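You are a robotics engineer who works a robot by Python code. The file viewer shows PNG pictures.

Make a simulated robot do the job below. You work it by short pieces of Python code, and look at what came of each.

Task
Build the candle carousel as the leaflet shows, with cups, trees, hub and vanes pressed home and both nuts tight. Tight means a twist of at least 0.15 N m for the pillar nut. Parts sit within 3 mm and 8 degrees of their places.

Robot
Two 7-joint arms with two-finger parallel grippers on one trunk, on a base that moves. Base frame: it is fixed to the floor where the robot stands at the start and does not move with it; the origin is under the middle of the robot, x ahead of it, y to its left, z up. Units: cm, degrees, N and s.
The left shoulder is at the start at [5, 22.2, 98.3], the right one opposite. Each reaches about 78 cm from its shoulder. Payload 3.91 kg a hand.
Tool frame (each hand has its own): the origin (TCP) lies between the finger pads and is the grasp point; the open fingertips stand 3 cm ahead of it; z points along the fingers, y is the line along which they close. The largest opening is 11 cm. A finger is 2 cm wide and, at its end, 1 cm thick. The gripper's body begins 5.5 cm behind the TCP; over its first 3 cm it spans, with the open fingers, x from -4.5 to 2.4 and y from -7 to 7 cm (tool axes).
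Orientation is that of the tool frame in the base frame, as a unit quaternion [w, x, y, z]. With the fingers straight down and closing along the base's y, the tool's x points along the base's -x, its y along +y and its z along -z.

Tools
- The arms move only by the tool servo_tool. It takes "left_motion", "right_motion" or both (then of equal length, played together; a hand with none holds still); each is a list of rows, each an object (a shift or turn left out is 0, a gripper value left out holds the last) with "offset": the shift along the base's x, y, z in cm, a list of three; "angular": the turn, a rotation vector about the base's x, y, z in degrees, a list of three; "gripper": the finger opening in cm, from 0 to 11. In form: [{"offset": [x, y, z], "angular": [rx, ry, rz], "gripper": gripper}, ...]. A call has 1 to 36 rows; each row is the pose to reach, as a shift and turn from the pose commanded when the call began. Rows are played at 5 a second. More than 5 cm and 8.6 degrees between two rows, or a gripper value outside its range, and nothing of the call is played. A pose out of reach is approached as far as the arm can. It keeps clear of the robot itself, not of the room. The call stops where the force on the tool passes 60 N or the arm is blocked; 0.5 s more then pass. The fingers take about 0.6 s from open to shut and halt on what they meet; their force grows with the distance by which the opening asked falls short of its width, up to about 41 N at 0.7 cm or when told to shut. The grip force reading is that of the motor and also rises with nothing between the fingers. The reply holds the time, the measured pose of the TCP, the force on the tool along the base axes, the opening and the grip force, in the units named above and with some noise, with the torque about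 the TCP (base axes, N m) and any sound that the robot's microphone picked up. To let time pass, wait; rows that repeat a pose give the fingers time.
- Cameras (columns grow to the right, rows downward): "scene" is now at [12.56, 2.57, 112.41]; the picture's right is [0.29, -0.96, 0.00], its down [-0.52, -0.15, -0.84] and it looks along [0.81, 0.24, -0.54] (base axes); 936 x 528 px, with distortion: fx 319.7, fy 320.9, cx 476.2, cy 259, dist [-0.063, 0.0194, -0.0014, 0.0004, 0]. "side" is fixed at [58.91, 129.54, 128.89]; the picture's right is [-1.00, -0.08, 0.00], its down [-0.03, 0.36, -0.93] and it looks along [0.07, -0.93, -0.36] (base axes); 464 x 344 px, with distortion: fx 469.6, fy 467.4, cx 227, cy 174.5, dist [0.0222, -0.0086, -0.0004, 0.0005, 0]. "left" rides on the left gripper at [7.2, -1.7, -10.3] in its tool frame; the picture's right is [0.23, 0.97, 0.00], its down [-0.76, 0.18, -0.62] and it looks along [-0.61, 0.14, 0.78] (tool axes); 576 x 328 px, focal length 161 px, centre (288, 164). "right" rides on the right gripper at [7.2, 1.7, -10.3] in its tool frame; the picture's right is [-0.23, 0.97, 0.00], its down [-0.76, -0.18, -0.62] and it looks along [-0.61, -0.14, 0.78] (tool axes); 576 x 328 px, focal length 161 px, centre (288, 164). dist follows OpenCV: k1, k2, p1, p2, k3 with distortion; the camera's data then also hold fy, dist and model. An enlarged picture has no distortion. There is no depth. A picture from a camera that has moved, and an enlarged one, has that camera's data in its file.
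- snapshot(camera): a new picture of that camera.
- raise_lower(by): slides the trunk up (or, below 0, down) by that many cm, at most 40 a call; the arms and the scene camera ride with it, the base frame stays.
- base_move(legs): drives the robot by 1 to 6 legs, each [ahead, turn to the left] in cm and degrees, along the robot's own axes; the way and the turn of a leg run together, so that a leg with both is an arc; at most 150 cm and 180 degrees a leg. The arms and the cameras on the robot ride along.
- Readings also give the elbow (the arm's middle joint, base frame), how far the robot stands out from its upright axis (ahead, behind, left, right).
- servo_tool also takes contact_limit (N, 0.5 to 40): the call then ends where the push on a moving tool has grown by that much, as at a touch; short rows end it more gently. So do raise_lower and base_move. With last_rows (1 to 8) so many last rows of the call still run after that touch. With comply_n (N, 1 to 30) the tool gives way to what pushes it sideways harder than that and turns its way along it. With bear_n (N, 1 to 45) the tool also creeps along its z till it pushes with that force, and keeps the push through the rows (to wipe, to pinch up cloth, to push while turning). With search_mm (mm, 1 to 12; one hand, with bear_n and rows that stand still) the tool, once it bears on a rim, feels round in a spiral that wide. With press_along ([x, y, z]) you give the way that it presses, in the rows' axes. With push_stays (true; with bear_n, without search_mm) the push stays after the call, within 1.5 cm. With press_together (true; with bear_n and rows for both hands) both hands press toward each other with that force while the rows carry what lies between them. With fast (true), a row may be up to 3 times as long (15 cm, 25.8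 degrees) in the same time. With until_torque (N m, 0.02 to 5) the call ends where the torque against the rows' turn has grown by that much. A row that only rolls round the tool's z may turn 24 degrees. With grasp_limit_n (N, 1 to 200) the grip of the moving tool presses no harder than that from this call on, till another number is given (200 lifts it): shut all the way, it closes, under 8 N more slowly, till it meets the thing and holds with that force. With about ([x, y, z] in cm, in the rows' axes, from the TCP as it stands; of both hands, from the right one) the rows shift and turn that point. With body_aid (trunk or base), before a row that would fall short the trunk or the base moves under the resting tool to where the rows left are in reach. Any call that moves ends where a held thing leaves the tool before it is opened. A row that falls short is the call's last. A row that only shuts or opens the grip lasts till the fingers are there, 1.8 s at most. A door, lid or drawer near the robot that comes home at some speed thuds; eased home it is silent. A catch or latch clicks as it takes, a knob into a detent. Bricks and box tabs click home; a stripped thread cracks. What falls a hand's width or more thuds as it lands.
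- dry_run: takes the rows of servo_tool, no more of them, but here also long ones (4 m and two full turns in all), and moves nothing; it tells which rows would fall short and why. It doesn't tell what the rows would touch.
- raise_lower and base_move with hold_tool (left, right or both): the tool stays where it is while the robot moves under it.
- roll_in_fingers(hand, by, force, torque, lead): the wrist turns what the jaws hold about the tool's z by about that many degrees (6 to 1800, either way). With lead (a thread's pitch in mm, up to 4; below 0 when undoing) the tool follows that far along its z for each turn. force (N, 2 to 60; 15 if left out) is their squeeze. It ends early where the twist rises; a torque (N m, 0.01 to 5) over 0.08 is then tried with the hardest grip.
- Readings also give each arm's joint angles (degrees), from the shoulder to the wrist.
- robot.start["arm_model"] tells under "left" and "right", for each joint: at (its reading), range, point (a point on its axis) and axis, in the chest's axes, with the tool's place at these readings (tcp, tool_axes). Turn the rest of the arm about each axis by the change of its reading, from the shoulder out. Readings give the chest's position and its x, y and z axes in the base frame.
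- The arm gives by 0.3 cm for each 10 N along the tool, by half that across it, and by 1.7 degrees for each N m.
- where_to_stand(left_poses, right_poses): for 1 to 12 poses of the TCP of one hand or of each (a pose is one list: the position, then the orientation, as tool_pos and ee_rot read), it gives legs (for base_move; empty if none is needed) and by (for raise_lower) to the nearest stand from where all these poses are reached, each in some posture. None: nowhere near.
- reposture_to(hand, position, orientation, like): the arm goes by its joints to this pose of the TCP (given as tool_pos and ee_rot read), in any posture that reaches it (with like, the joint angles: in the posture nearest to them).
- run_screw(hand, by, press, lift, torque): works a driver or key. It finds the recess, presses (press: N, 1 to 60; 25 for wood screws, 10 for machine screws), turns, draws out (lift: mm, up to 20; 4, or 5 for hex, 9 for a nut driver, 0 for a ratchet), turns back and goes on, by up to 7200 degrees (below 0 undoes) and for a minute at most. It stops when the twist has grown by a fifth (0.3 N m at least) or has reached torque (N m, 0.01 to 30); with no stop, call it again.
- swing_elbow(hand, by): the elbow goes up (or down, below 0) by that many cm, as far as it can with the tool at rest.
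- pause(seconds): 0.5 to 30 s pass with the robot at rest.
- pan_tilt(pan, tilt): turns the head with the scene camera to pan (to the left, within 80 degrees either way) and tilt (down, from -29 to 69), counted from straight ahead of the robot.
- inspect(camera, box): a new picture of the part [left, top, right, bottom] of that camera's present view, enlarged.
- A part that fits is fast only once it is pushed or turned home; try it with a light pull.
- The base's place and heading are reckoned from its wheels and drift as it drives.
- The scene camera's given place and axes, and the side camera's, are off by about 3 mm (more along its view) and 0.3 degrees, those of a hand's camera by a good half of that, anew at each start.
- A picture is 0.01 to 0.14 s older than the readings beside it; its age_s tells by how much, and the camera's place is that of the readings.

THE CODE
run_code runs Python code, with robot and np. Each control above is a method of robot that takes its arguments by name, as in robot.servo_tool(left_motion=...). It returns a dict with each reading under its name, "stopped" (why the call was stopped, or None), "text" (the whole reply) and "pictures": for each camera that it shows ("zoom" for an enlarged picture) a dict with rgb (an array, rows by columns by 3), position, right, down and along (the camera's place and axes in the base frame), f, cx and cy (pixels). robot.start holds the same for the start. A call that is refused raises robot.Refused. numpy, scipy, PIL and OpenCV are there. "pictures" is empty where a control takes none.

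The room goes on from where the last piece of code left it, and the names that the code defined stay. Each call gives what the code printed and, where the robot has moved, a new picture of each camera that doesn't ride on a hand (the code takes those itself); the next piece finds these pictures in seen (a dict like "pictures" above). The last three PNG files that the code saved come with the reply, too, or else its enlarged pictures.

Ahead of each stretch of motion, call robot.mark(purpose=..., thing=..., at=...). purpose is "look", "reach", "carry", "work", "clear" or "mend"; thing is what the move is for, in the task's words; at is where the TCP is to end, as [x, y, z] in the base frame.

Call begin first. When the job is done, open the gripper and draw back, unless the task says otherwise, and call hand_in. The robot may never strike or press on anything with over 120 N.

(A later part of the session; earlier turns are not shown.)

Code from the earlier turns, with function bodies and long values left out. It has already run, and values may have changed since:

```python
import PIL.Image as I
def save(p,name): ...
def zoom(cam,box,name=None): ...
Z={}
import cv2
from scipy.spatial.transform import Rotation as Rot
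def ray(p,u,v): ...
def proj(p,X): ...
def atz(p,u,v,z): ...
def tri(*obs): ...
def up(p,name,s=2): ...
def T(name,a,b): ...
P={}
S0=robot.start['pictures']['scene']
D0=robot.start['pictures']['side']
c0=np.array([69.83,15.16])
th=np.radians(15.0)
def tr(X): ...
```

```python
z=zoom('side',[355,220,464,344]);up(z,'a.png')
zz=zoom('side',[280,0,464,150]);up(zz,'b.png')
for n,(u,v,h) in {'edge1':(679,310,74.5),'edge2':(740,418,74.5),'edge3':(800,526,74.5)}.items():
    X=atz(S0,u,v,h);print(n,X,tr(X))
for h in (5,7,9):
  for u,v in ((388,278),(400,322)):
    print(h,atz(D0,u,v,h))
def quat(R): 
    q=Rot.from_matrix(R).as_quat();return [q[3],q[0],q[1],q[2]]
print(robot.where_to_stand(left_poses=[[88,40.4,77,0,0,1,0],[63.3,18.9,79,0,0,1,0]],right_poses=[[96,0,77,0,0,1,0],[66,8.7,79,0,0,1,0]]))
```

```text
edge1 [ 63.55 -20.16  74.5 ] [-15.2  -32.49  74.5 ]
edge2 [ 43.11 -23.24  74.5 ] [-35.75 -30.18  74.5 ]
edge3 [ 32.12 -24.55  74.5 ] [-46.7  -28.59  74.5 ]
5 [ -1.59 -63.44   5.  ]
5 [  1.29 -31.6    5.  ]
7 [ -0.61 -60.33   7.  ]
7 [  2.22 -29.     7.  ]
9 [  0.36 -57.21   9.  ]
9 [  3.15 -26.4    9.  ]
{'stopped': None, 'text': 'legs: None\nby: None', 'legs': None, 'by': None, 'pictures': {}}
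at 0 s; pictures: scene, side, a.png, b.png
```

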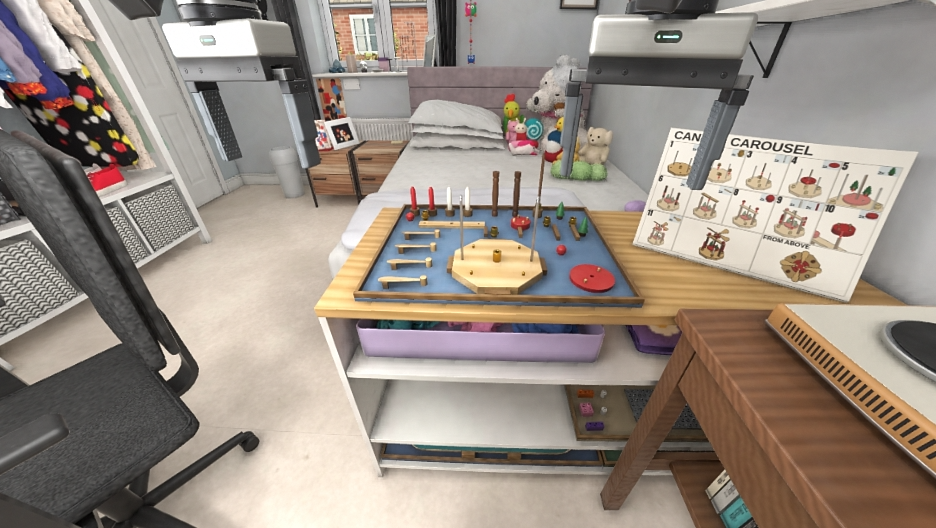

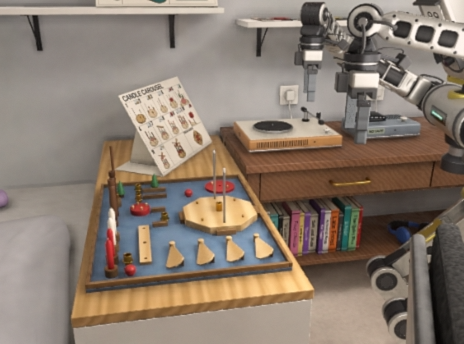

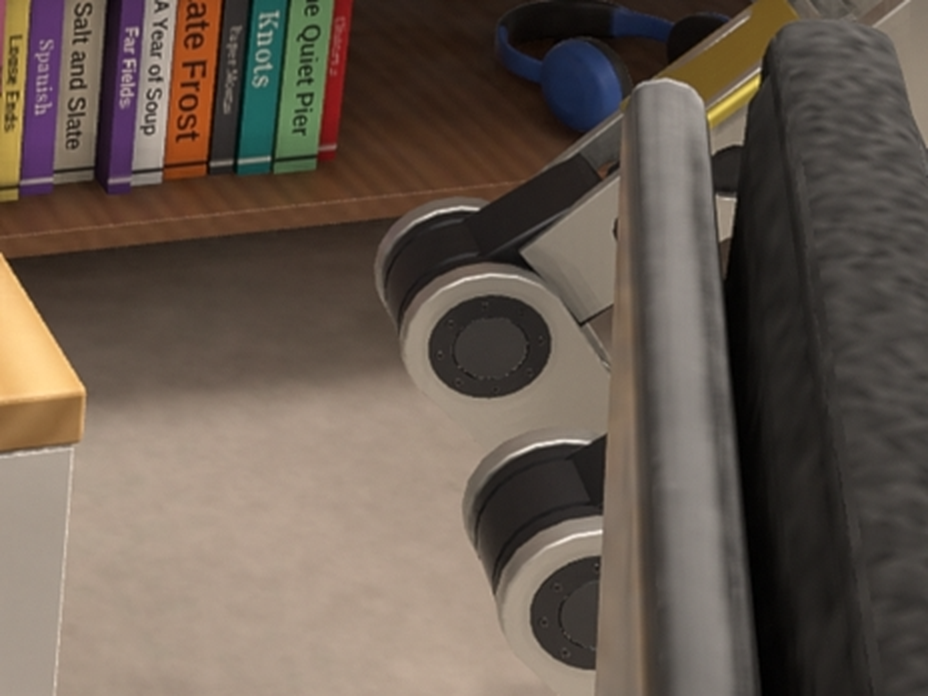

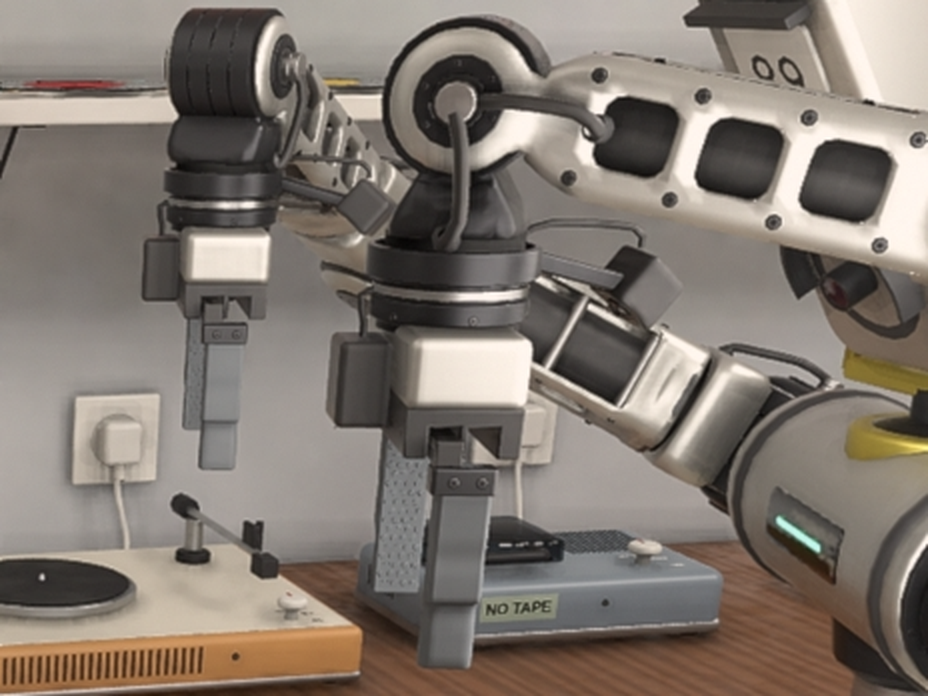

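```python
Rt0=Rot.from_euler('z',15,degrees=True).as_matrix()
def w0(u,v,z): return np.r_[c0+Rt0[:2,:2]@[u,v],z]
Rdown=np.diag([-1.,1,-1])
def ori(yaw=0,tilt=0,flip=False):
    # yaw: heading of the hand (tray frame), tilt: fingers lean ahead
    R=Rot.from_euler('z',yaw,degrees=True).as_matrix()@Rot.from_euler('y',-tilt,degrees=True).as_matrix()@Rdown
    if flip: R=R@np.diag([-1.,-1,1])
    return R
for uu in (0,8,12,15,18,21,24,27):
    for z in (76,):
        r=robot.where_to_stand(left_poses=[list(w0(uu,15,z))+quat(Rt0@ori())],right_poses=[list(w0(uu,-15,z))+quat(Rt0@ori())])
        print(uu,z,r['legs'],r['by'])
```

```text
0 76 [[0.0, 33.7], [27.04, 0.0], [0.0, -33.7]] 0.0
8 76 [[0.0, 33.7], [27.04, 0.0], [0.0, -33.7]] 0.0
12 76 None None
15 76 None None
18 76 None None
21 76 None None
24 76 None None
27 76 None None
at 0 s; pictures: scene, side
```

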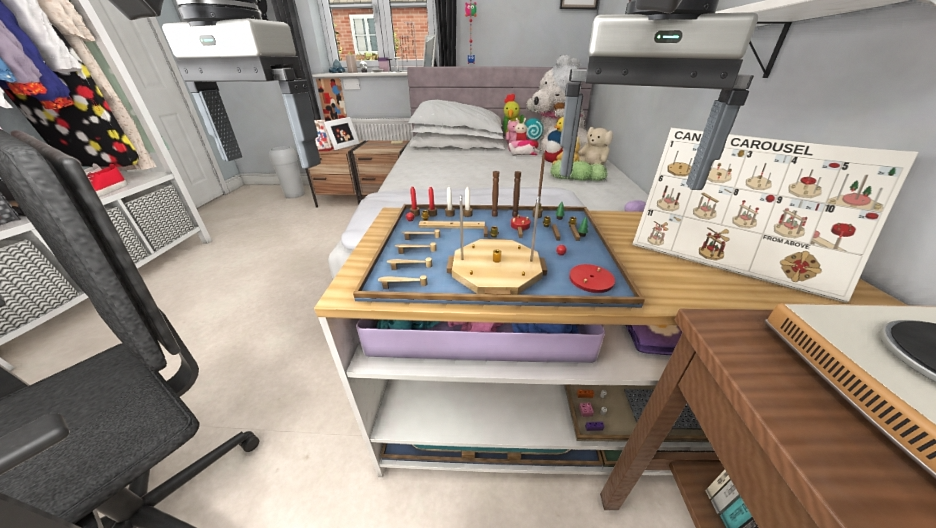

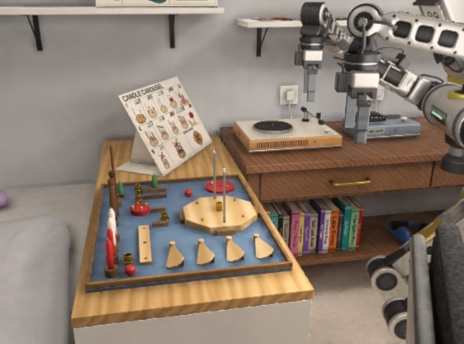

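```python
from scipy.optimize import least_squares
AM=robot.start['arm_model']
def rotm(a,t):
    a=np.array(a,float);a/=np.linalg.norm(a);K=np.array([[0,-a[2],a[1]],[a[2],0,-a[0]],[-a[1],a[0],0]])
    return np.eye(3)+np.sin(t)*K+(1-np.cos(t))*K@K
class Arm:
    def __init__(s,h):
        m=AM[h];s.q0=np.array(m['at']);s.rng=np.array(m['range']);s.p=np.array(m['point']);s.a=np.array(m['axis']);s.a/=np.linalg.norm(s.a,axis=1)[:,None]
        s.tcp=np.array(m['tcp']);s.R=np.array(m['tool_axes']).T
    def fk(s,q,full=False):
        R=np.eye(3);t=np.zeros(3);pts=[];ax=[]
        for i in range(7):
            pts.append(R@s.p[i]+t);ax.append(R@s.a[i])
            Ri=rotm(s.a[i],np.radians(q[i]-s.q0[i]))
            t=R@(s.p[i]-Ri@s.p[i])+t;R=R@Ri
        if full: return R@s.tcp+t,R@s.R,np.array(pts),np.array(ax)
        return R@s.tcp+t,R@s.R
    def ik(s,p,R,q,it=80,margin=2):
        q=np.array(q,float)
        for k in range(it):
            pp,RR,pts,ax=s.fk(q,True)
            e=np.r_[p-pp,20*Rot.from_matrix(R@RR.T).as_rotvec()]
            if np.linalg.norm(e)<0.02:break
            J=np.vstack([np.cross(ax,pp-pts).T,20*ax.T])
            act=np.ones(7,bool)
            for _ in range(3):
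                Ja=J*act
                dq=np.degrees(Ja.T@np.linalg.solve(Ja@Ja.T+1.0*np.eye(6),e))
                bad=((q>=s.rng[:,1]-margin-1e-6)&(dq>0))|((q<=s.rng[:,0]+margin+1e-6)&(dq<0))
                if not bad.any():break
                act&=~bad
            dq*=min(1,15/max(1e-9,np.abs(dq).max()))
            q=np.clip(q+dq,s.rng[:,0]+margin,s.rng[:,1]-margin)
        return q,np.linalg.norm(e)
ARM={h:Arm(h) for h in ('left','right')}
for h in ARM:
    a=ARM[h]
    q=np.array([0,0,0,0,0,0,0.]);print(h,a.fk(q,True))
    for q4 in (2,10,20,30,40):
        q[3]=q4;pts=a.fk(q,True)[2];print(q4,np.linalg.norm(pts[5]-pts[1]))
```

```text
left (array([  5.01,  22.21, -77.56]), array([[-1.,  0.,  0.],
       [ 0.,  1.,  0.],
       [-0.,  0., -1.]]), array([[  5.  ,  15.78,   0.  ],
       [  5.  ,  22.22,   0.  ],
       [  5.  ,  22.22,  -8.93],
       [  7.  ,  22.21, -29.76],
       [  5.  ,  22.21, -38.98],
       [  5.01,  22.21, -58.56],
       [  5.01,  22.21, -64.06]]), array([[ 0., -1.,  0.],
       [ 1.,  0.,  0.],
       [-0., -0.,  1.],
       [-0., -1., -0.],
       [-0., -0.,  1.],
       [-0., -1., -0.],
       [-0., -0.,  1.]]))
2 58.625590888158186
10 58.69039648901618
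20 58.36951181485962
30 57.604520702433305
40 56.40125009855292
right (array([  5.  , -22.22, -77.56]), array([[-1.,  0., -0.],
       [ 0.,  1.,  0.],
       [ 0.,  0., -1.]]), array([[  5.  , -15.78,   0.  ],
       [  5.  , -22.22,   0.  ],
       [  5.  , -22.22,  -8.92],
       [  7.  , -22.22, -29.76],
       [  5.  , -22.22, -38.97],
       [  5.  , -22.22, -58.56],
       [  5.  , -22.22, -64.06]]), array([[ 0., -1.,  0.],
       [-1.,  0.,  0.],
       [ 0.,  0., -1.],
       [ 0., -1., -0.],
       [ 0.,  0., -1.],
       [-0., -1., -0.],
       [-0.,  0., -1.]]))
2 58.62161207327386
10 58.68698775160742
20 58.36683926643087
30 57.602605324546836
40 56.400107131518446
at 0 s; pictures: none, as the robot has not moved
```

```python
robot.mark(purpose='look',thing='tray with the carousel parts',at=[45.78,-2.95,105.26])
r=robot.pan_tilt(pan=0,tilt=55);print(r['text'])
S1=r['pictures']['scene'] if 'scene' in r['pictures'] else robot.snapshot(camera='scene')['pictures']['scene']
print({k:v for k,v in S1.items() if k!='rgb'})
```

```text
t: 1.3
left_tool_pos: [40.18, 36.12, 105.47]
left_ee_rot: [0.0, 0.0, 1.0, -0.001]
left_wrist_force: [-0.4, 0.2, 0.0]
left_torque: [-0.01, -0.06, -0.04]
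left_opening: 11.02
left_grasp_force: 0.0
left_joint angles: [-17.3, 133.1, 32.5, 84.9, 130.6, -100.4, 17.8]
left_elbow: [12.74, 43.22, 118.12]
right_tool_pos: [45.78, -2.95, 105.26]
right_ee_rot: [0.0, -0.001, 1.0, 0.0]
right_wrist_force: [0.1, 0.7, 1.0]
right_torque: [-0.03, 0.02, 0.02]
right_opening: 11.02
right_grasp_force: 0.1
right_joint angles: [115.6, 8.5, -77.4, 62.8, -73.2, 115.2, -119.0]
right_elbow: [31.54, -24.32, 111.55]
trunk travel left (down, up): [-22.5, 25.7]
robot x, y, heading: [0.03, 0.19, -0.2]
stands out: [50.4, 29.3, 50.3, 31.6]
chest position: [-0.02, 0.01, 98.32]
chest axes: [[1.0, 0.0, 0.0], [0.0, 1.0, 0.0], [0.0, 0.0, 1.0]]
head pan, tilt: [0.0, 54.9]
{'position': array([ 11.22,  -0.  , 109.22]), 'right': array([ 0., -1.,  0.]), 'down': array([-0.82, -0.  , -0.57]), 'along': array([ 0.57,  0.  , -0.82]), 'f': 319.7, 'cx': 476.2, 'cy': 259.0, 'fy': 320.9, 'dist': array([-0.06,  0.02, -0.  ,  0.  ,  0.  ]), 'model': 'radial', 'age_s': 0.038}
at 1 s; pictures: scene, side
```

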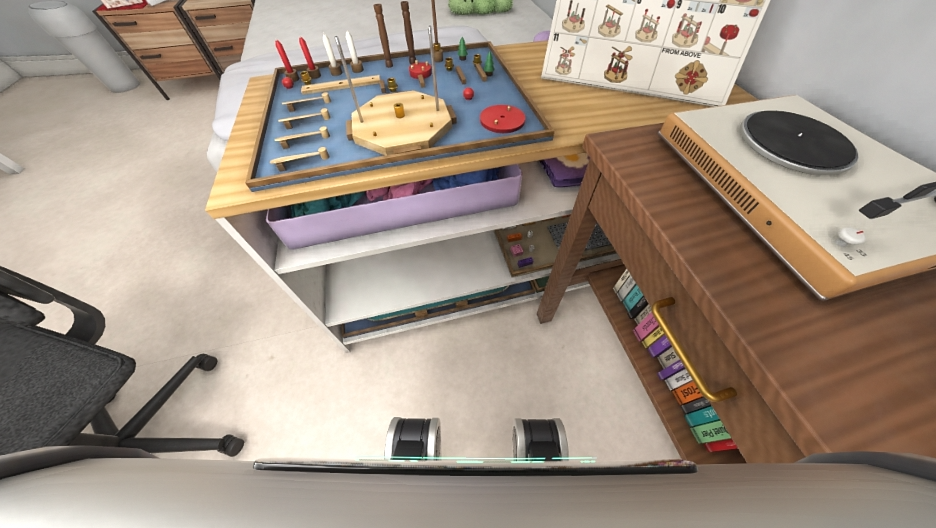

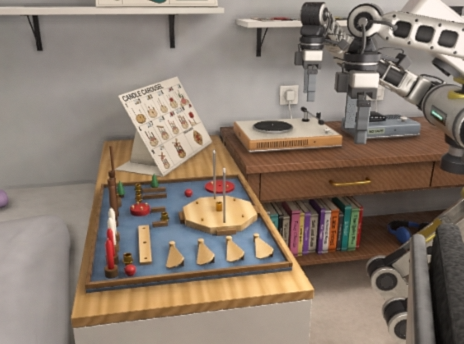

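```python
for zk in (36,38,40,42):
    print(zk,atz(S1,415,417,zk),atz(S1,540,418,zk),atz(S1,385,440,zk),atz(S1,568,440,zk))
print(tri((S1,540,436),(D0,387,276)),tri((S1,413,436),(D0,401,317)))
for n,(u,v,h) in {'edge1':(587,136,74.5),'edge3':(828,455,74.5),'handle':(660,305,63),'cabL':(206,210,71.4),'cabR':(580,148,71.4),'chairwheel':(243,445,0),'seat':(135,365,48)}.items():
    X=atz(S1,u,v,h);print(n,X,tr(X))
print(tri((S1,657,307),(D0,331,183)),tri((S1,710,397),(D0,372,181)))
```

```text
36 [22.05 12.91 36.  ] [ 21.86 -13.42  36.  ] [17.61 18.62 36.  ] [ 17.63 -18.71  36.  ]
38 [21.75 12.55 38.  ] [ 21.57 -13.05  38.  ] [17.44 18.11 38.  ] [ 17.46 -18.2   38.  ]
40 [21.45 12.2  40.  ] [ 21.28 -12.68  40.  ] [17.26 17.6  40.  ] [ 17.28 -17.69  40.  ]
42 [21.16 11.85 42.  ] [ 20.99 -12.32  42.  ] [17.09 17.09 42.  ] [ 17.11 -17.18  42.  ]
(array([ 16.64, -11.78,  39.57]), [1.57, 1.57]) (array([17.48, 12.31, 40.7 ]), [0.52, 0.52])
edge1 [ 63.28 -20.49  74.5 ] [-15.55 -32.74  74.5 ]
edge3 [ 12.55 -33.83  74.5 ] [-68.01 -32.5   74.5 ]
handle [ 34.48 -30.03  63.  ] [-45.84 -34.5   63.  ]
cabL [47.76 45.68 71.4 ] [-13.42  35.19  71.4 ]
cabR [ 63.95 -20.12  71.4 ] [-14.81 -32.55  71.4 ]
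chairwheel [18.38 71.45  0.  ] [-35.13  67.69   0.  ]
seat [28.47 67.61 48.  ] [-26.37  61.37  48.  ]
(array([ 33.37, -28.1 ,  65.72]), [0.58, 0.58]) (array([ 19.33, -29.96,  66.68]), [0.12, 0.12])
at 1 s; pictures: none, as the robot has not moved
```

```python
robot.mark(purpose='reach',thing='cups',at=[80,7,115])
r=robot.raise_lower(by=10);print(r['text'])
S2=robot.snapshot(camera='scene')['pictures']['scene']
```

```text
t: 3.0
left_tool_pos: [40.12, 36.19, 115.34]
left_ee_rot: [0.0, 0.0, 1.0, -0.001]
left_wrist_force: [0.5, -0.2, -0.7]
left_torque: [0.0, -0.02, 0.0]
left_opening: 11.02
left_grasp_force: 0.0
left_joint angles: [-17.4, 132.9, 32.6, 85.1, 130.4, -100.3, 17.9]
left_elbow: [12.91, 43.63, 127.84]
right_tool_pos: [45.87, -2.99, 115.28]
right_ee_rot: [0.0, 0.0, 1.0, 0.0]
right_wrist_force: [-0.2, 0.1, -0.2]
right_torque: [0.02, 0.0, 0.01]
right_opening: 11.02
right_grasp_force: 0.2
right_joint angles: [115.4, 8.6, -77.3, 63.1, -73.3, 115.1, -118.9]
right_elbow: [31.51, -25.1, 121.55]
trunk travel left (down, up): [-32.5, 15.7]
robot x, y, heading: [0.03, 0.19, -0.2]
stands out: [50.5, 29.3, 50.4, 31.6]
chest position: [-0.03, -0.05, 108.41]
chest axes: [[1.0, 0.0, -0.0001], [0.0, 1.0, -0.0001], [0.0001, 0.0001, 1.0]]
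head pan, tilt: [0.0, 54.9]
at 3 s; pictures: scene, side
```

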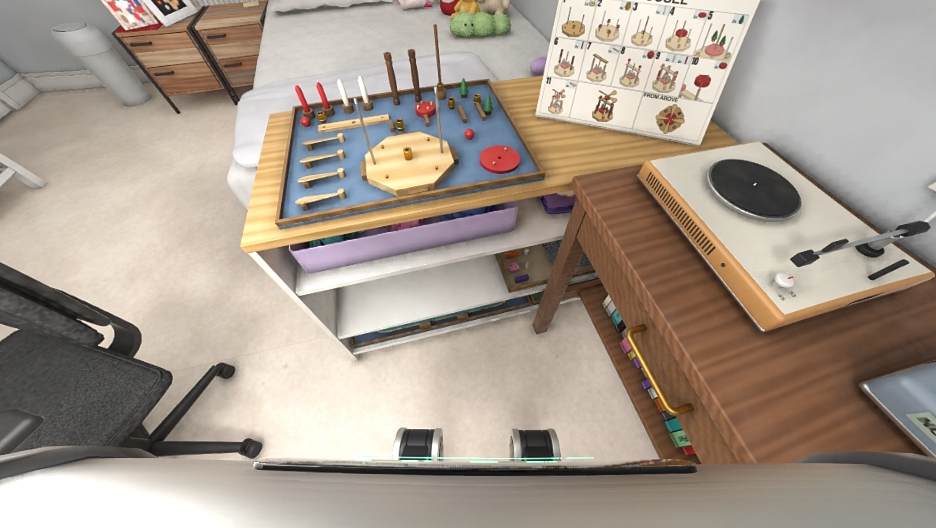

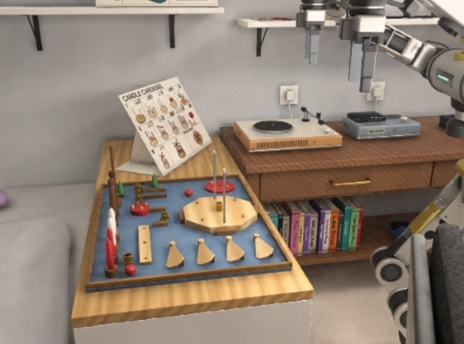

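```python
for zk in (40,42,44,46):
    print(zk,atz(S2,420,428,zk),atz(S2,535,429,zk))
print(tri((S2,514,446),(D0,391,272)))
def aty(p,u,v,y):
    o,d=ray(p,u,v);return o+d*(y-o[1])/d[1]
print(aty(D0,370,262,-13),aty(D0,387,305,13),aty(D0,391,272,-8),aty(D0,366,271,-13))
z=zoom('side',[355,150,464,344]);up(z,'a.png')
zoom('scene',[300,280,660,528],'b.png')
zoom('scene',[530,0,770,150],'c.png')
```

```text
40 [20.64 12.63 40.  ] [ 20.45 -13.15  40.  ]
42 [20.4  12.31 42.  ] [ 20.21 -12.82  42.  ]
44 [20.17 11.99 44.  ] [ 19.98 -12.49  44.  ]
46 [19.93 11.67 46.  ] [ 19.75 -12.16  46.  ]
(array([16.08, -7.57, 43.49]), [0.81, 0.81])
[ 20.91 -13.    43.43] [21.59 13.   44.98] [15.1  -8.   42.96] [ 21.88 -13.    39.8 ]
at 3 s; pictures: a.png, b.png, c.png
```

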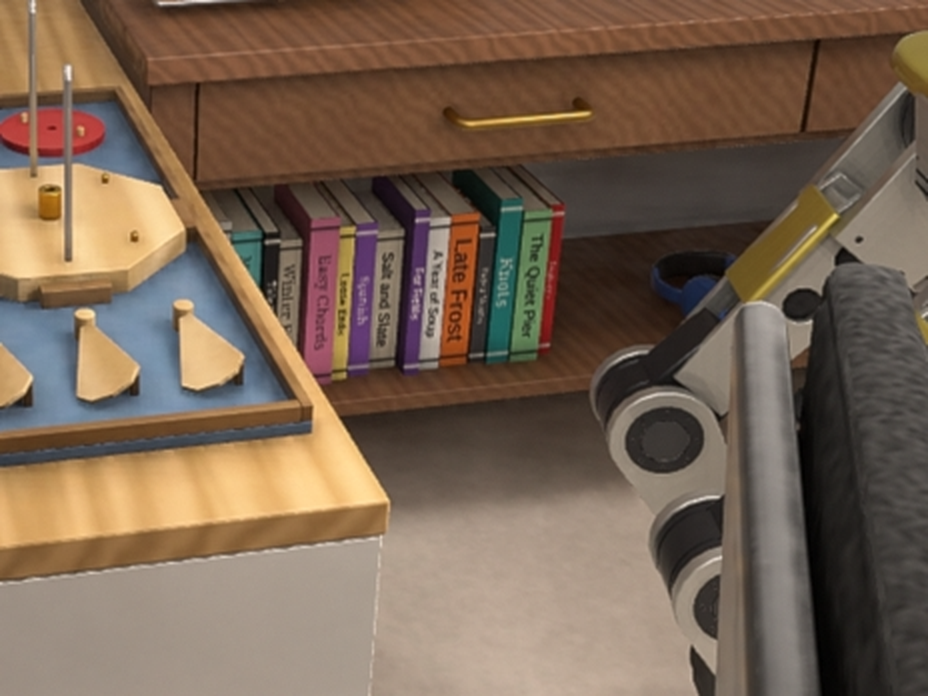

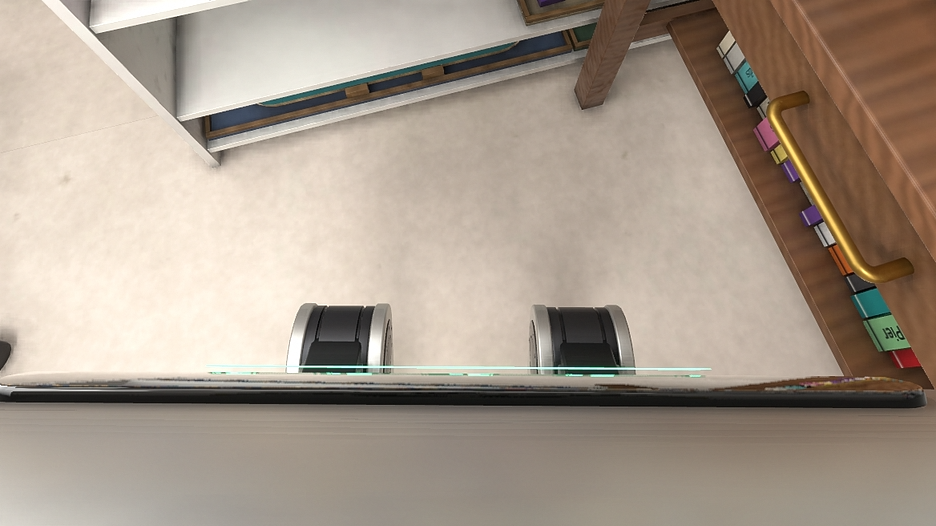

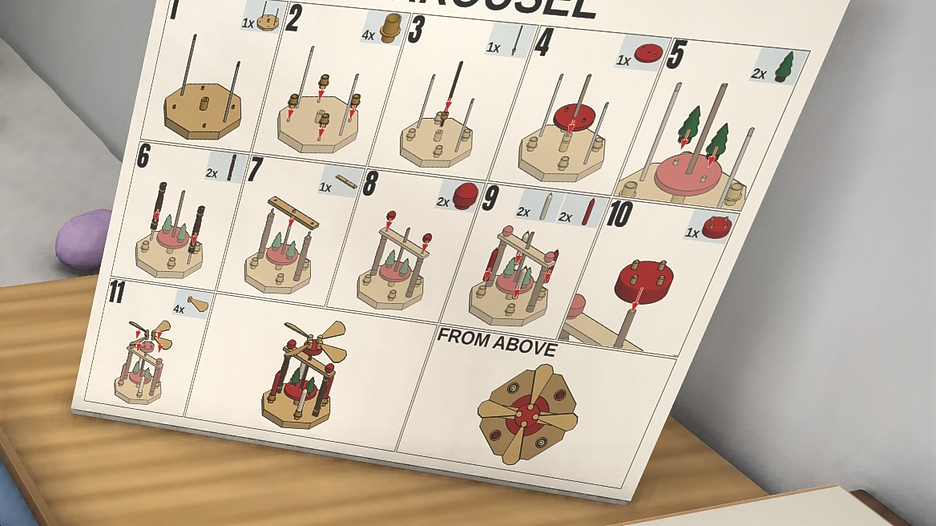

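```python
def at_plane(p,u,v,n,pt):
    o,d=ray(p,u,v);n=np.array(n);return o+d*((pt-o)@n)/(d@n)
nv=Rt0[:,1]
for n,(u,v) in {'upper':(277,269),'mid':(327,324),'low':(345,342)}.items():
    print(n,tr(at_plane(S1,u,v,nv,w0(0,33.6,0))))
for n,(u,v) in {'upper':(347,372),'mid':(371,437),'low':(382,462)}.items():
    print(n,tr(at_plane(S0,u,v,nv,w0(0,33.6,0))))
```

```text
upper [-12.15  33.6   50.87]
mid [-12.4   33.6   21.56]
low [-11.97  33.6    5.68]
upper [-12.89  33.6   52.05]
mid [-12.65  33.6   23.34]
low [-11.75  33.6    6.66]
at 3 s; pictures: none, as the robot has not moved
```

```python
robot.mark(purpose='reach',thing='cups',at=[80,14,115])
r=robot.base_move(legs=[[20,15.2],[15.6,0]]);print(r['text'])
```

```text
t: 8.8
left_tool_pos: [56.98, 50.43, 115.45]
left_ee_rot: [0.0, -0.135, 0.991, -0.001]
left_wrist_force: [1.0, 0.3, -0.2]
left_torque: [0.03, -0.02, -0.01]
left_opening: 11.02
left_grasp_force: 0.0
left_joint angles: [-17.4, 133.0, 32.6, 84.9, 130.5, -100.4, 17.9]
left_elbow: [28.85, 49.92, 128.23]
right_tool_pos: [73.04, 14.45, 115.28]
right_ee_rot: [0.0, -0.134, 0.991, 0.0]
right_wrist_force: [0.2, 0.3, -0.6]
right_torque: [0.0, -0.02, 0.01]
right_opening: 11.02
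right_grasp_force: 0.0
right_joint angles: [115.5, 8.4, -77.3, 62.9, -73.3, 115.2, -118.9]
right_elbow: [65.08, -10.32, 121.6]
trunk travel left (down, up): [-32.6, 15.7]
robot x, y, heading: [27.79, 4.96, 15.5]
stands out: [50.5, 29.3, 50.3, 31.6]
chest position: [28.08, 4.91, 108.35]
chest axes: [[0.9636, 0.2675, 0.0], [-0.2675, 0.9636, 0.0], [0.0, 0.0, 1.0]]
head pan, tilt: [0.0, 54.9]
stops so far: 1
stopped in leg 2: the robot was blocked (the scanner: something stands in the base's way); the commanded pose is now the measured one
at 9 s; pictures: scene, side
```

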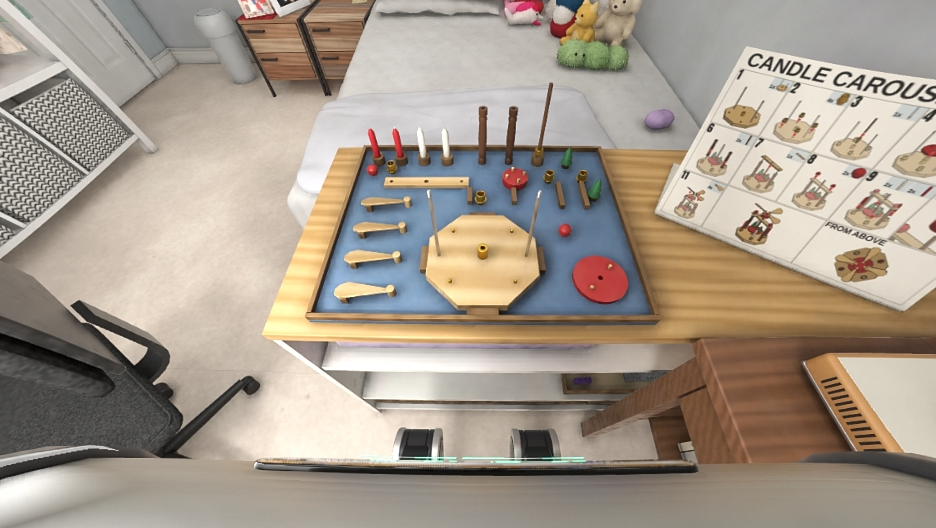

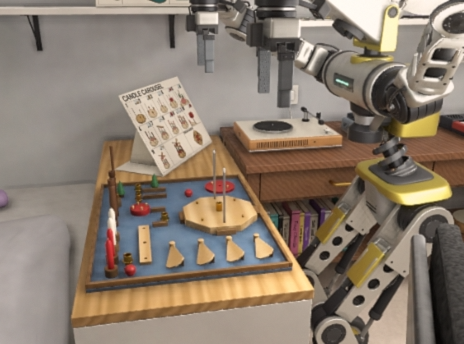

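```python
Z['t1']=zoom('scene',[405,205,561,320],'a.png')
Z['t2']=zoom('scene',[352,115,508,210],'b.png')
Z['t3']=zoom('scene',[470,125,626,215],'c.png')
print(Z['t1']['position'],Z['t1']['f'],Z['t2']['f'],Z['t3']['f'])
```

```text
[ 38.81   7.89 119.28] 1457.6 1727.0 1821.3
at 9 s; pictures: a.png, b.png, c.png
```

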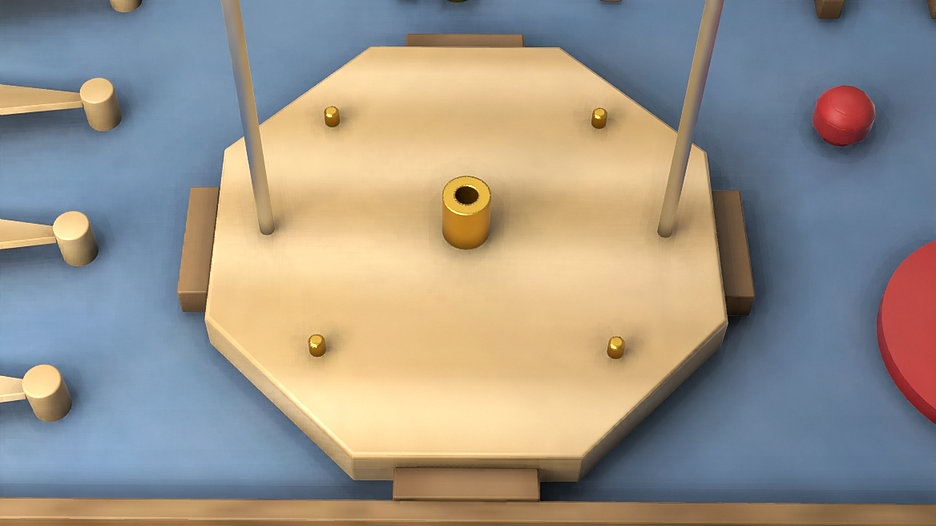

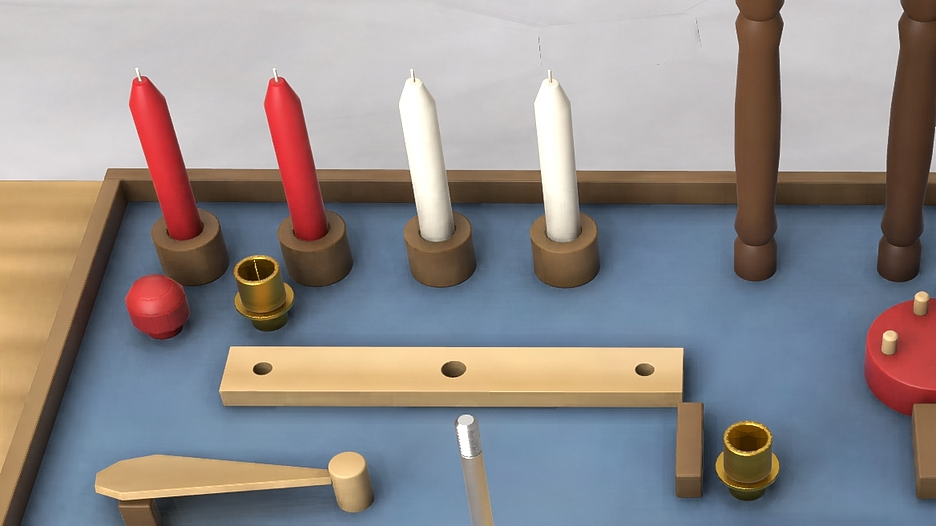

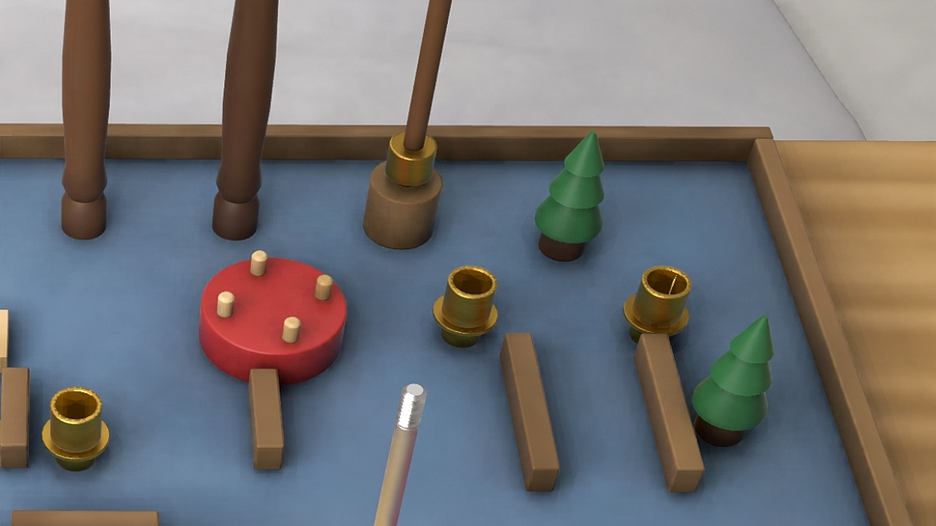

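```python
Z['t4']=zoom('scene',[310,185,470,310],'a.png')
Z['t5']=zoom('scene',[520,210,670,310],'b.png')
Z['t6']=zoom('scene',[440,70,596,175],'c.png')
```

```text
at 9 s; pictures: a.png, b.png, c.png
```

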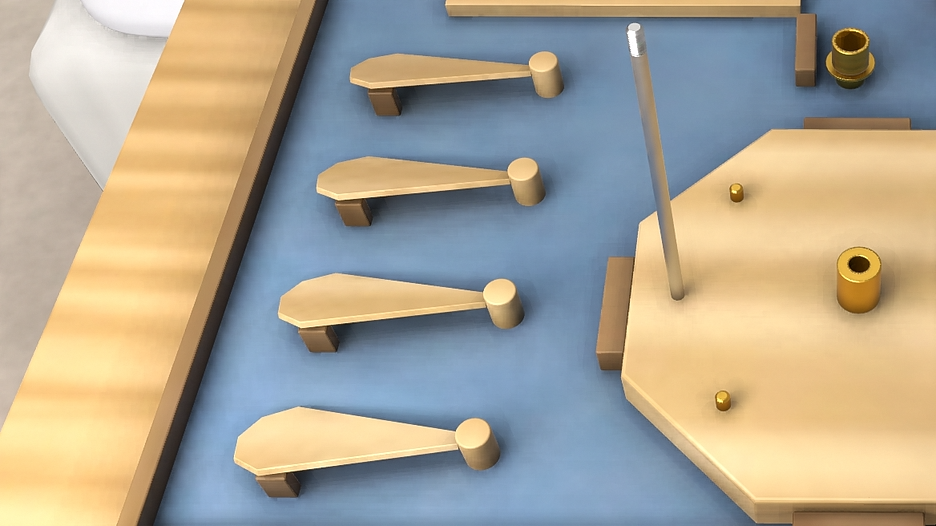

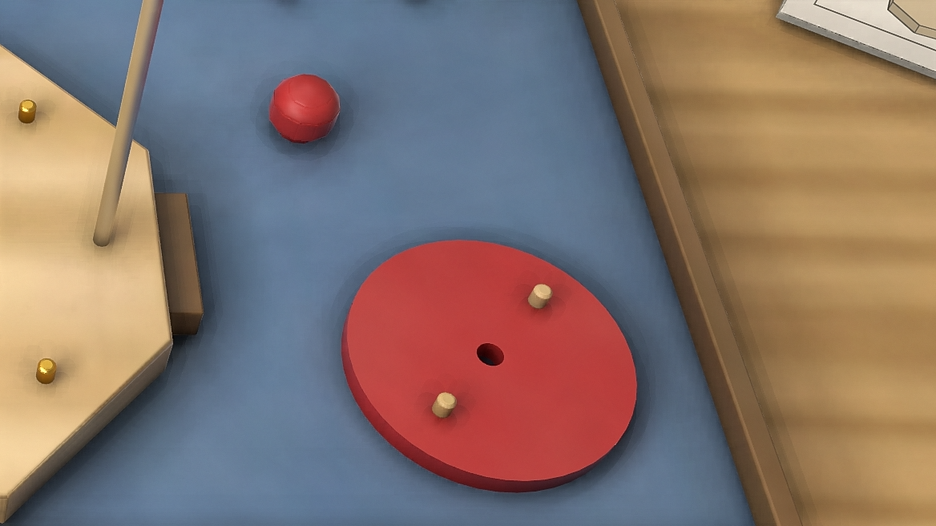

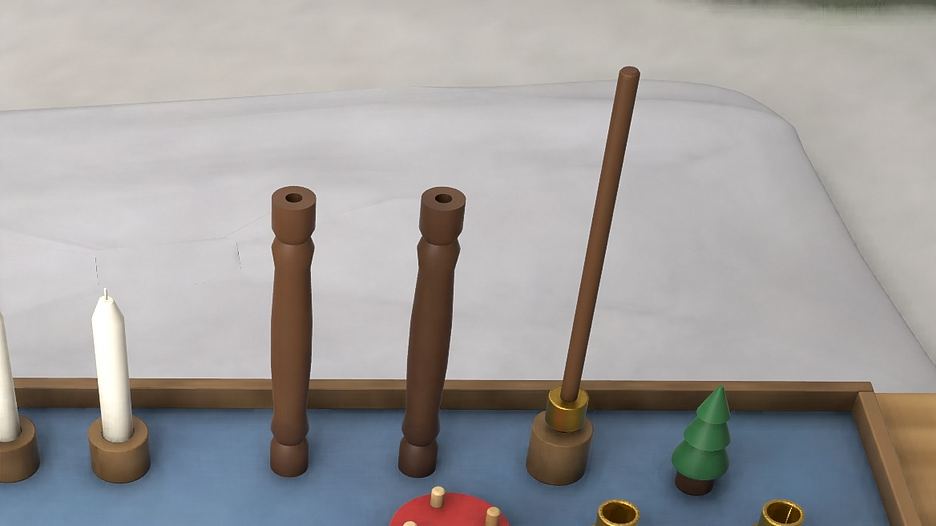

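```python
OB={
'bush':[('s3',463,192.5),('d1',456,371),('t1',467,194),('t4',859,263)],
'pFL':[('s3',290.5,147),('d1',311,507),('t1',331,112),('t4',735.5,188)],
'pFR':[('s3',625.5,153),('d1',265,362),('t1',600,113),('t5',28.5,105)],
'pNL':[('s3',275,337),('d1',660,477),('t1',316,341),('t4',722,396.5)],
'pNR':[('s3',656,345),('d1',589,337),('t1',616.5,342.5),('t5',47,366)],
'rodL':[('s1',589,156),('d1',498,72),('t2',466,420),('t4',633.5,27.5)],
'rodR':[('s2',452,127),('t3',414.5,389),('s6',545,352)],
'disc':[('s5',478,372),('d1',460,223),('t5',490,354)],
'dpF':[('s5',529.5,315),('d1',394,190),('t5',542,291)],
'dpN':[('s5',429,396),('d1',529,223),('t5',446.5,400)],
'cup1':[('s1',319,275),('d3',393,367),('t2',256.5,269)],
'cup2':[('s1',839,397),('d2',706,531),('t2',747.5,437),('t3',75,404),('s2',122,360),('s3',443,20)],
'cup3':[('s2',518,285),('d2',447,337),('t3',472,280.5)],
'cup4':[('s2',714,288),('d2',442,248),('t3',666,281)],
'tree1':[('s2',629,163),('d2',263,206),('t3',593,132)],
'tree2':[('s2',810,279),('d2',602,134),('t3',766,317)],
'h1':[('s2',303,267),('d2',392,455),('t3',259,255.5)],
'h2':[('s2',369.5,284),('d2',441,416),('t3',325,279.5)],
'h3':[('s2',338,311),('d2',526,430),('t3',292,322)],
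'h4':[('s2',270.5,294),('d2',479,468),('t3',226,297)],
'bL':[('s1',318,362),('d3',560,402),('t2',262,368.5)],
'bM':[('s1',521,365),('d3',551,253),('t2',453.5,369)],
'bR':[('s1',725,368),('d3',543,121),('t2',644.5,369.5)],
'ca1':[('s1',224,90),('d3',215,231),('t2',140,80)],
'ca2':[('s1',362,92),('d3',225,124),('t2',277.5,80)],
'ca3':[('s1',499,94),('d3',234,28),('t2',413.5,81)],
'ca4':[('s1',638,95),('d2',177,482),('t2',550,81.5)],
'pil1':[('s6',287,201),('d4',384,386),('t6',293.5,197.5)],
'pil2':[('s6',422,202),('d4',391,315),('t6',443,198.5)],
'spin':[('s6',580,90),('d4',385,96),('t6',629.5,71)],
'v1':[('s4',494,387),('d5',687,219),('t4',473,433)],
'v2':[('s4',530,265),('d5',491,238),('t4',499.5,291.5)],
'v3':[('s4',561,162),('d5',290,256),('t4',522.5,168)],
'v4':[('s4',587,74),('d5',86,275),('t4',542.5,60.5)],
}
def Wpic(p,Rw,tw):
    q=dict(p);q['position']=Rw@np.array(p['position'])+tw
    for k in ('right','down','along'):q[k]=Rw@np.array(p[k])
    return q
def pert(p,d):
    # d: shift(3), rotvec(3, deg) about the camera
    R=Rot.from_rotvec(np.radians(d[3:6])).as_matrix();q=dict(p);q['position']=p['position']+d[:3]
    for k in ('right','down','along'):q[k]=R@p[k]
    return q
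Rw0=Rt0.T;tw0=-Rt0.T@np.r_[c0,0]
ZW={k:Wpic(Z[k],Rw0,tw0) for k in Z}
grp={'s':0,'d':1,'t':2}
names=list(OB)
def px(k,u,v): return np.array([u/2-.25,v/2-.25]) if k[0]=='d' else np.array([u,v])
X0=np.array([tri(*[(ZW[k],*px(k,u,v)) for k,u,v in OB[n]])[0] for n in names])
def res(x):
    D=x[:18].reshape(3,6);X=x[18:].reshape(-1,3);L=dict(zip(names,X))
    C={k:pert(ZW[k],D[grp[k[0]]]) for k in ZW}
    r=[]
    for n in names:
        for k,u,v in OB[n]: r+=list((proj(C[k],L[n])-px(k,u,v))/(0.6 if k[0]=='d' else 0.8))
    # gauge and known shape
    r+=list(L['bush'][:2]/0.01)+[(L['rodL'][0]-L['rodR'][0])/0.05]
    for n,s in (('pFL',(1,1)),('pFR',(1,-1)),('pNL',(-1,1)),('pNR',(-1,-1))): r+=list((L[n][:2]-5.303*np.array(s))/0.01)
    r+=list((L['rodL'][:2]-[0,7.5])/0.01)+list((L['rodR'][:2]-[0,-7.5])/0.01)
    for g in (['pFL','pFR','pNL','pNR'],['cup1','cup2','cup3','cup4'],['tree1','tree2'],['v1','v2','v3','v4'],['bL','bM','bR','disc'],['ca1','ca2','ca3','ca4'],['rodL','rodR'],['pil1','pil2']):
        zz=np.array([L[n][2] for n in g]);r+=list((zz-zz.mean())/0.01)
    r+=list((D[:,2]/0.3))+list((D[:,:2]/1.0).ravel())+list((D[:,3:]/1.0).ravel())
    return np.array(r)
s=least_squares(res,np.r_[np.zeros(18),X0.ravel()]);Dc=s.x[:18].reshape(3,6);LM=dict(zip(names,s.x[18:].reshape(-1,3)))
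print(Dc,np.sqrt(np.mean(s.fun**2)),np.abs(s.fun).max())
for n in names:print(n,LM[n])
```

```text
[[-0.29 -0.08 -0.11 -0.1  -0.25  0.19]
 [ 0.25 -0.18  0.09 -0.05 -0.1  -0.17]
 [-0.45 -0.19  0.02  0.01 -0.26 -0.06]] 0.36500515023170294 1.3842575895263565
bush [ 0.    0.   77.03]
pFL [ 5.3   5.3  75.41]
pFR [ 5.3  -5.3  75.41]
pNL [-5.3   5.3  75.41]
pNR [-5.3  -5.3  75.41]
rodL [ 0.    7.5  89.54]
rodR [ 0.   -7.5  89.54]
disc [ -3.62 -20.04  73.58]
dpF [ -1.56 -21.99  74.24]
dpN [ -5.76 -17.98  74.23]
cup1 [24.07 19.83 75.3 ]
cup2 [14.64  0.33 75.3 ]
cup3 [ 21.22 -14.21  75.3 ]
cup4 [ 21.26 -21.31  75.3 ]
tree1 [ 26.34 -18.82  78.01]
tree2 [ 16.17 -22.98  78.01]
h1 [22.81 -6.51 75.14]
h2 [21.44 -8.85 75.15]
h3 [19.12 -7.48 75.14]
h4 [20.46 -5.16 75.14]
bL [20.2  19.35 73.58]
bM [20.22 11.84 73.58]
bR [20.25  4.35 73.58]
ca1 [27.5  23.5  81.31]
ca2 [27.5  18.26 81.31]
ca3 [27.5  13.08 81.31]
ca4 [27.51  7.87 81.32]
pil1 [27.48  0.   85.81]
pil2 [27.49 -5.99 85.81]
spin [ 27.49 -12.46  90.77]
v1 [-6.53 14.98 74.6 ]
v2 [ 0.27 14.99 74.6 ]
v3 [ 7.09 14.99 74.6 ]
v4 [13.86 15.   74.6 ]
at 9 s; pictures: none, as the robot has not moved
```

```python
CW={k:pert(ZW[k],Dc[grp[k[0]]]) for k in ZW}
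def projN(p,X):
    X=X-p['position'];a=X@p['along']
    return np.stack([p['cx']+p['f']*(X@p['right'])/a,p['cy']+p['f']*(X@p['down'])/a],-1)
def rect(p,o,ex,ey,xr,yr,s=100,grid=0.5,lab=True):
    xs=np.arange(xr[0],xr[1],1/s);ys=np.arange(yr[1],yr[0],-1/s)
    X=np.array(o,float)+xs[None,:,None]*np.array(ex,float)+ys[:,None,None]*np.array(ey,float)
    m=projN(p,X).astype(np.float32)
    im=cv2.remap(np.ascontiguousarray(p['rgb']),m[...,0],m[...,1],cv2.INTER_CUBIC)
    if grid:
        ov=im.copy()
        for x in np.arange(np.ceil(xr[0]/grid)*grid,xr[1],grid):
            c=int(round((x-xr[0])*s));cv2.line(ov,(c,0),(c,im.shape[0]),(255,0,255) if abs(x)<1e-6 else (255,255,255),1)
        for y in np.arange(np.ceil(yr[0]/grid)*grid,yr[1],grid):
            c=int(round((yr[1]-y)*s));cv2.line(ov,(0,c),(im.shape[1],c),(255,0,255) if abs(y)<1e-6 else (255,255,255),1)
        im=cv2.addWeighted(ov,0.35,im,0.65,0)
        if lab:
            for y in np.arange(np.ceil(yr[0]),yr[1],1.0):
                cv2.putText(im,'%g'%y,(1,int((yr[1]-y)*s)-2),0,0.4,(255,255,0),1)
    return im
def side_rect(p,c,w,zr,s=100,grid=0.5):
    d=np.array(c[:2])-p['position'][:2];d/=np.linalg.norm(d);ex=np.array([d[1],-d[0],0])
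    return rect(p,[c[0],c[1],0],ex,[0,0,1],(-w,w),zr,s,grid)
def hcat(ims):
    h=max(i.shape[0] for i in ims);return np.hstack([np.pad(i,((0,h-i.shape[0]),(0,4),(0,0))) for i in ims])
def vcat(ims):
    w=max(i.shape[1] for i in ims);return np.vstack([np.pad(i,((0,4),(0,w-i.shape[1]),(0,0))) for i in ims])
save(hcat([side_rect(CW['s2'],LM['cup3'],1.5,(72,79)),side_rect(CW['s2'],LM['tree1'],1.5,(72,79)),side_rect(CW['s2'],LM['spin'],1.5,(72,79)),side_rect(CW['s1'],[23.5,23.93],1.5,(72,79))]),'a.png')
save(hcat([side_rect(CW['d3'],LM['cup1'],1.5,(72,79)),side_rect(CW['d2'],LM['tree1'],1.5,(72,79)),side_rect(CW['d1'],[0,0],1.5,(72,79)),side_rect(CW['d1'],[6.6,-15.3],1.5,(72,79))]),'b.png')
save(hcat([side_rect(CW['s6'],LM['pil1'],1.5,(72,87),60),side_rect(CW['s1'],LM['ca2'],1.5,(72,87),60),side_rect(CW['s1'],LM['rodL'],1.5,(76,91),60),side_rect(CW['s4'],LM['v1'],1.5,(72,87),60),side_rect(CW['s3'],LM['pNL'],1.5,(72,87),60),side_rect(CW['d2'],[20.96,-7],3,(72,87),60)]),'c.png')
```

```text
at 9 s; pictures: a.png, b.png, c.png
```

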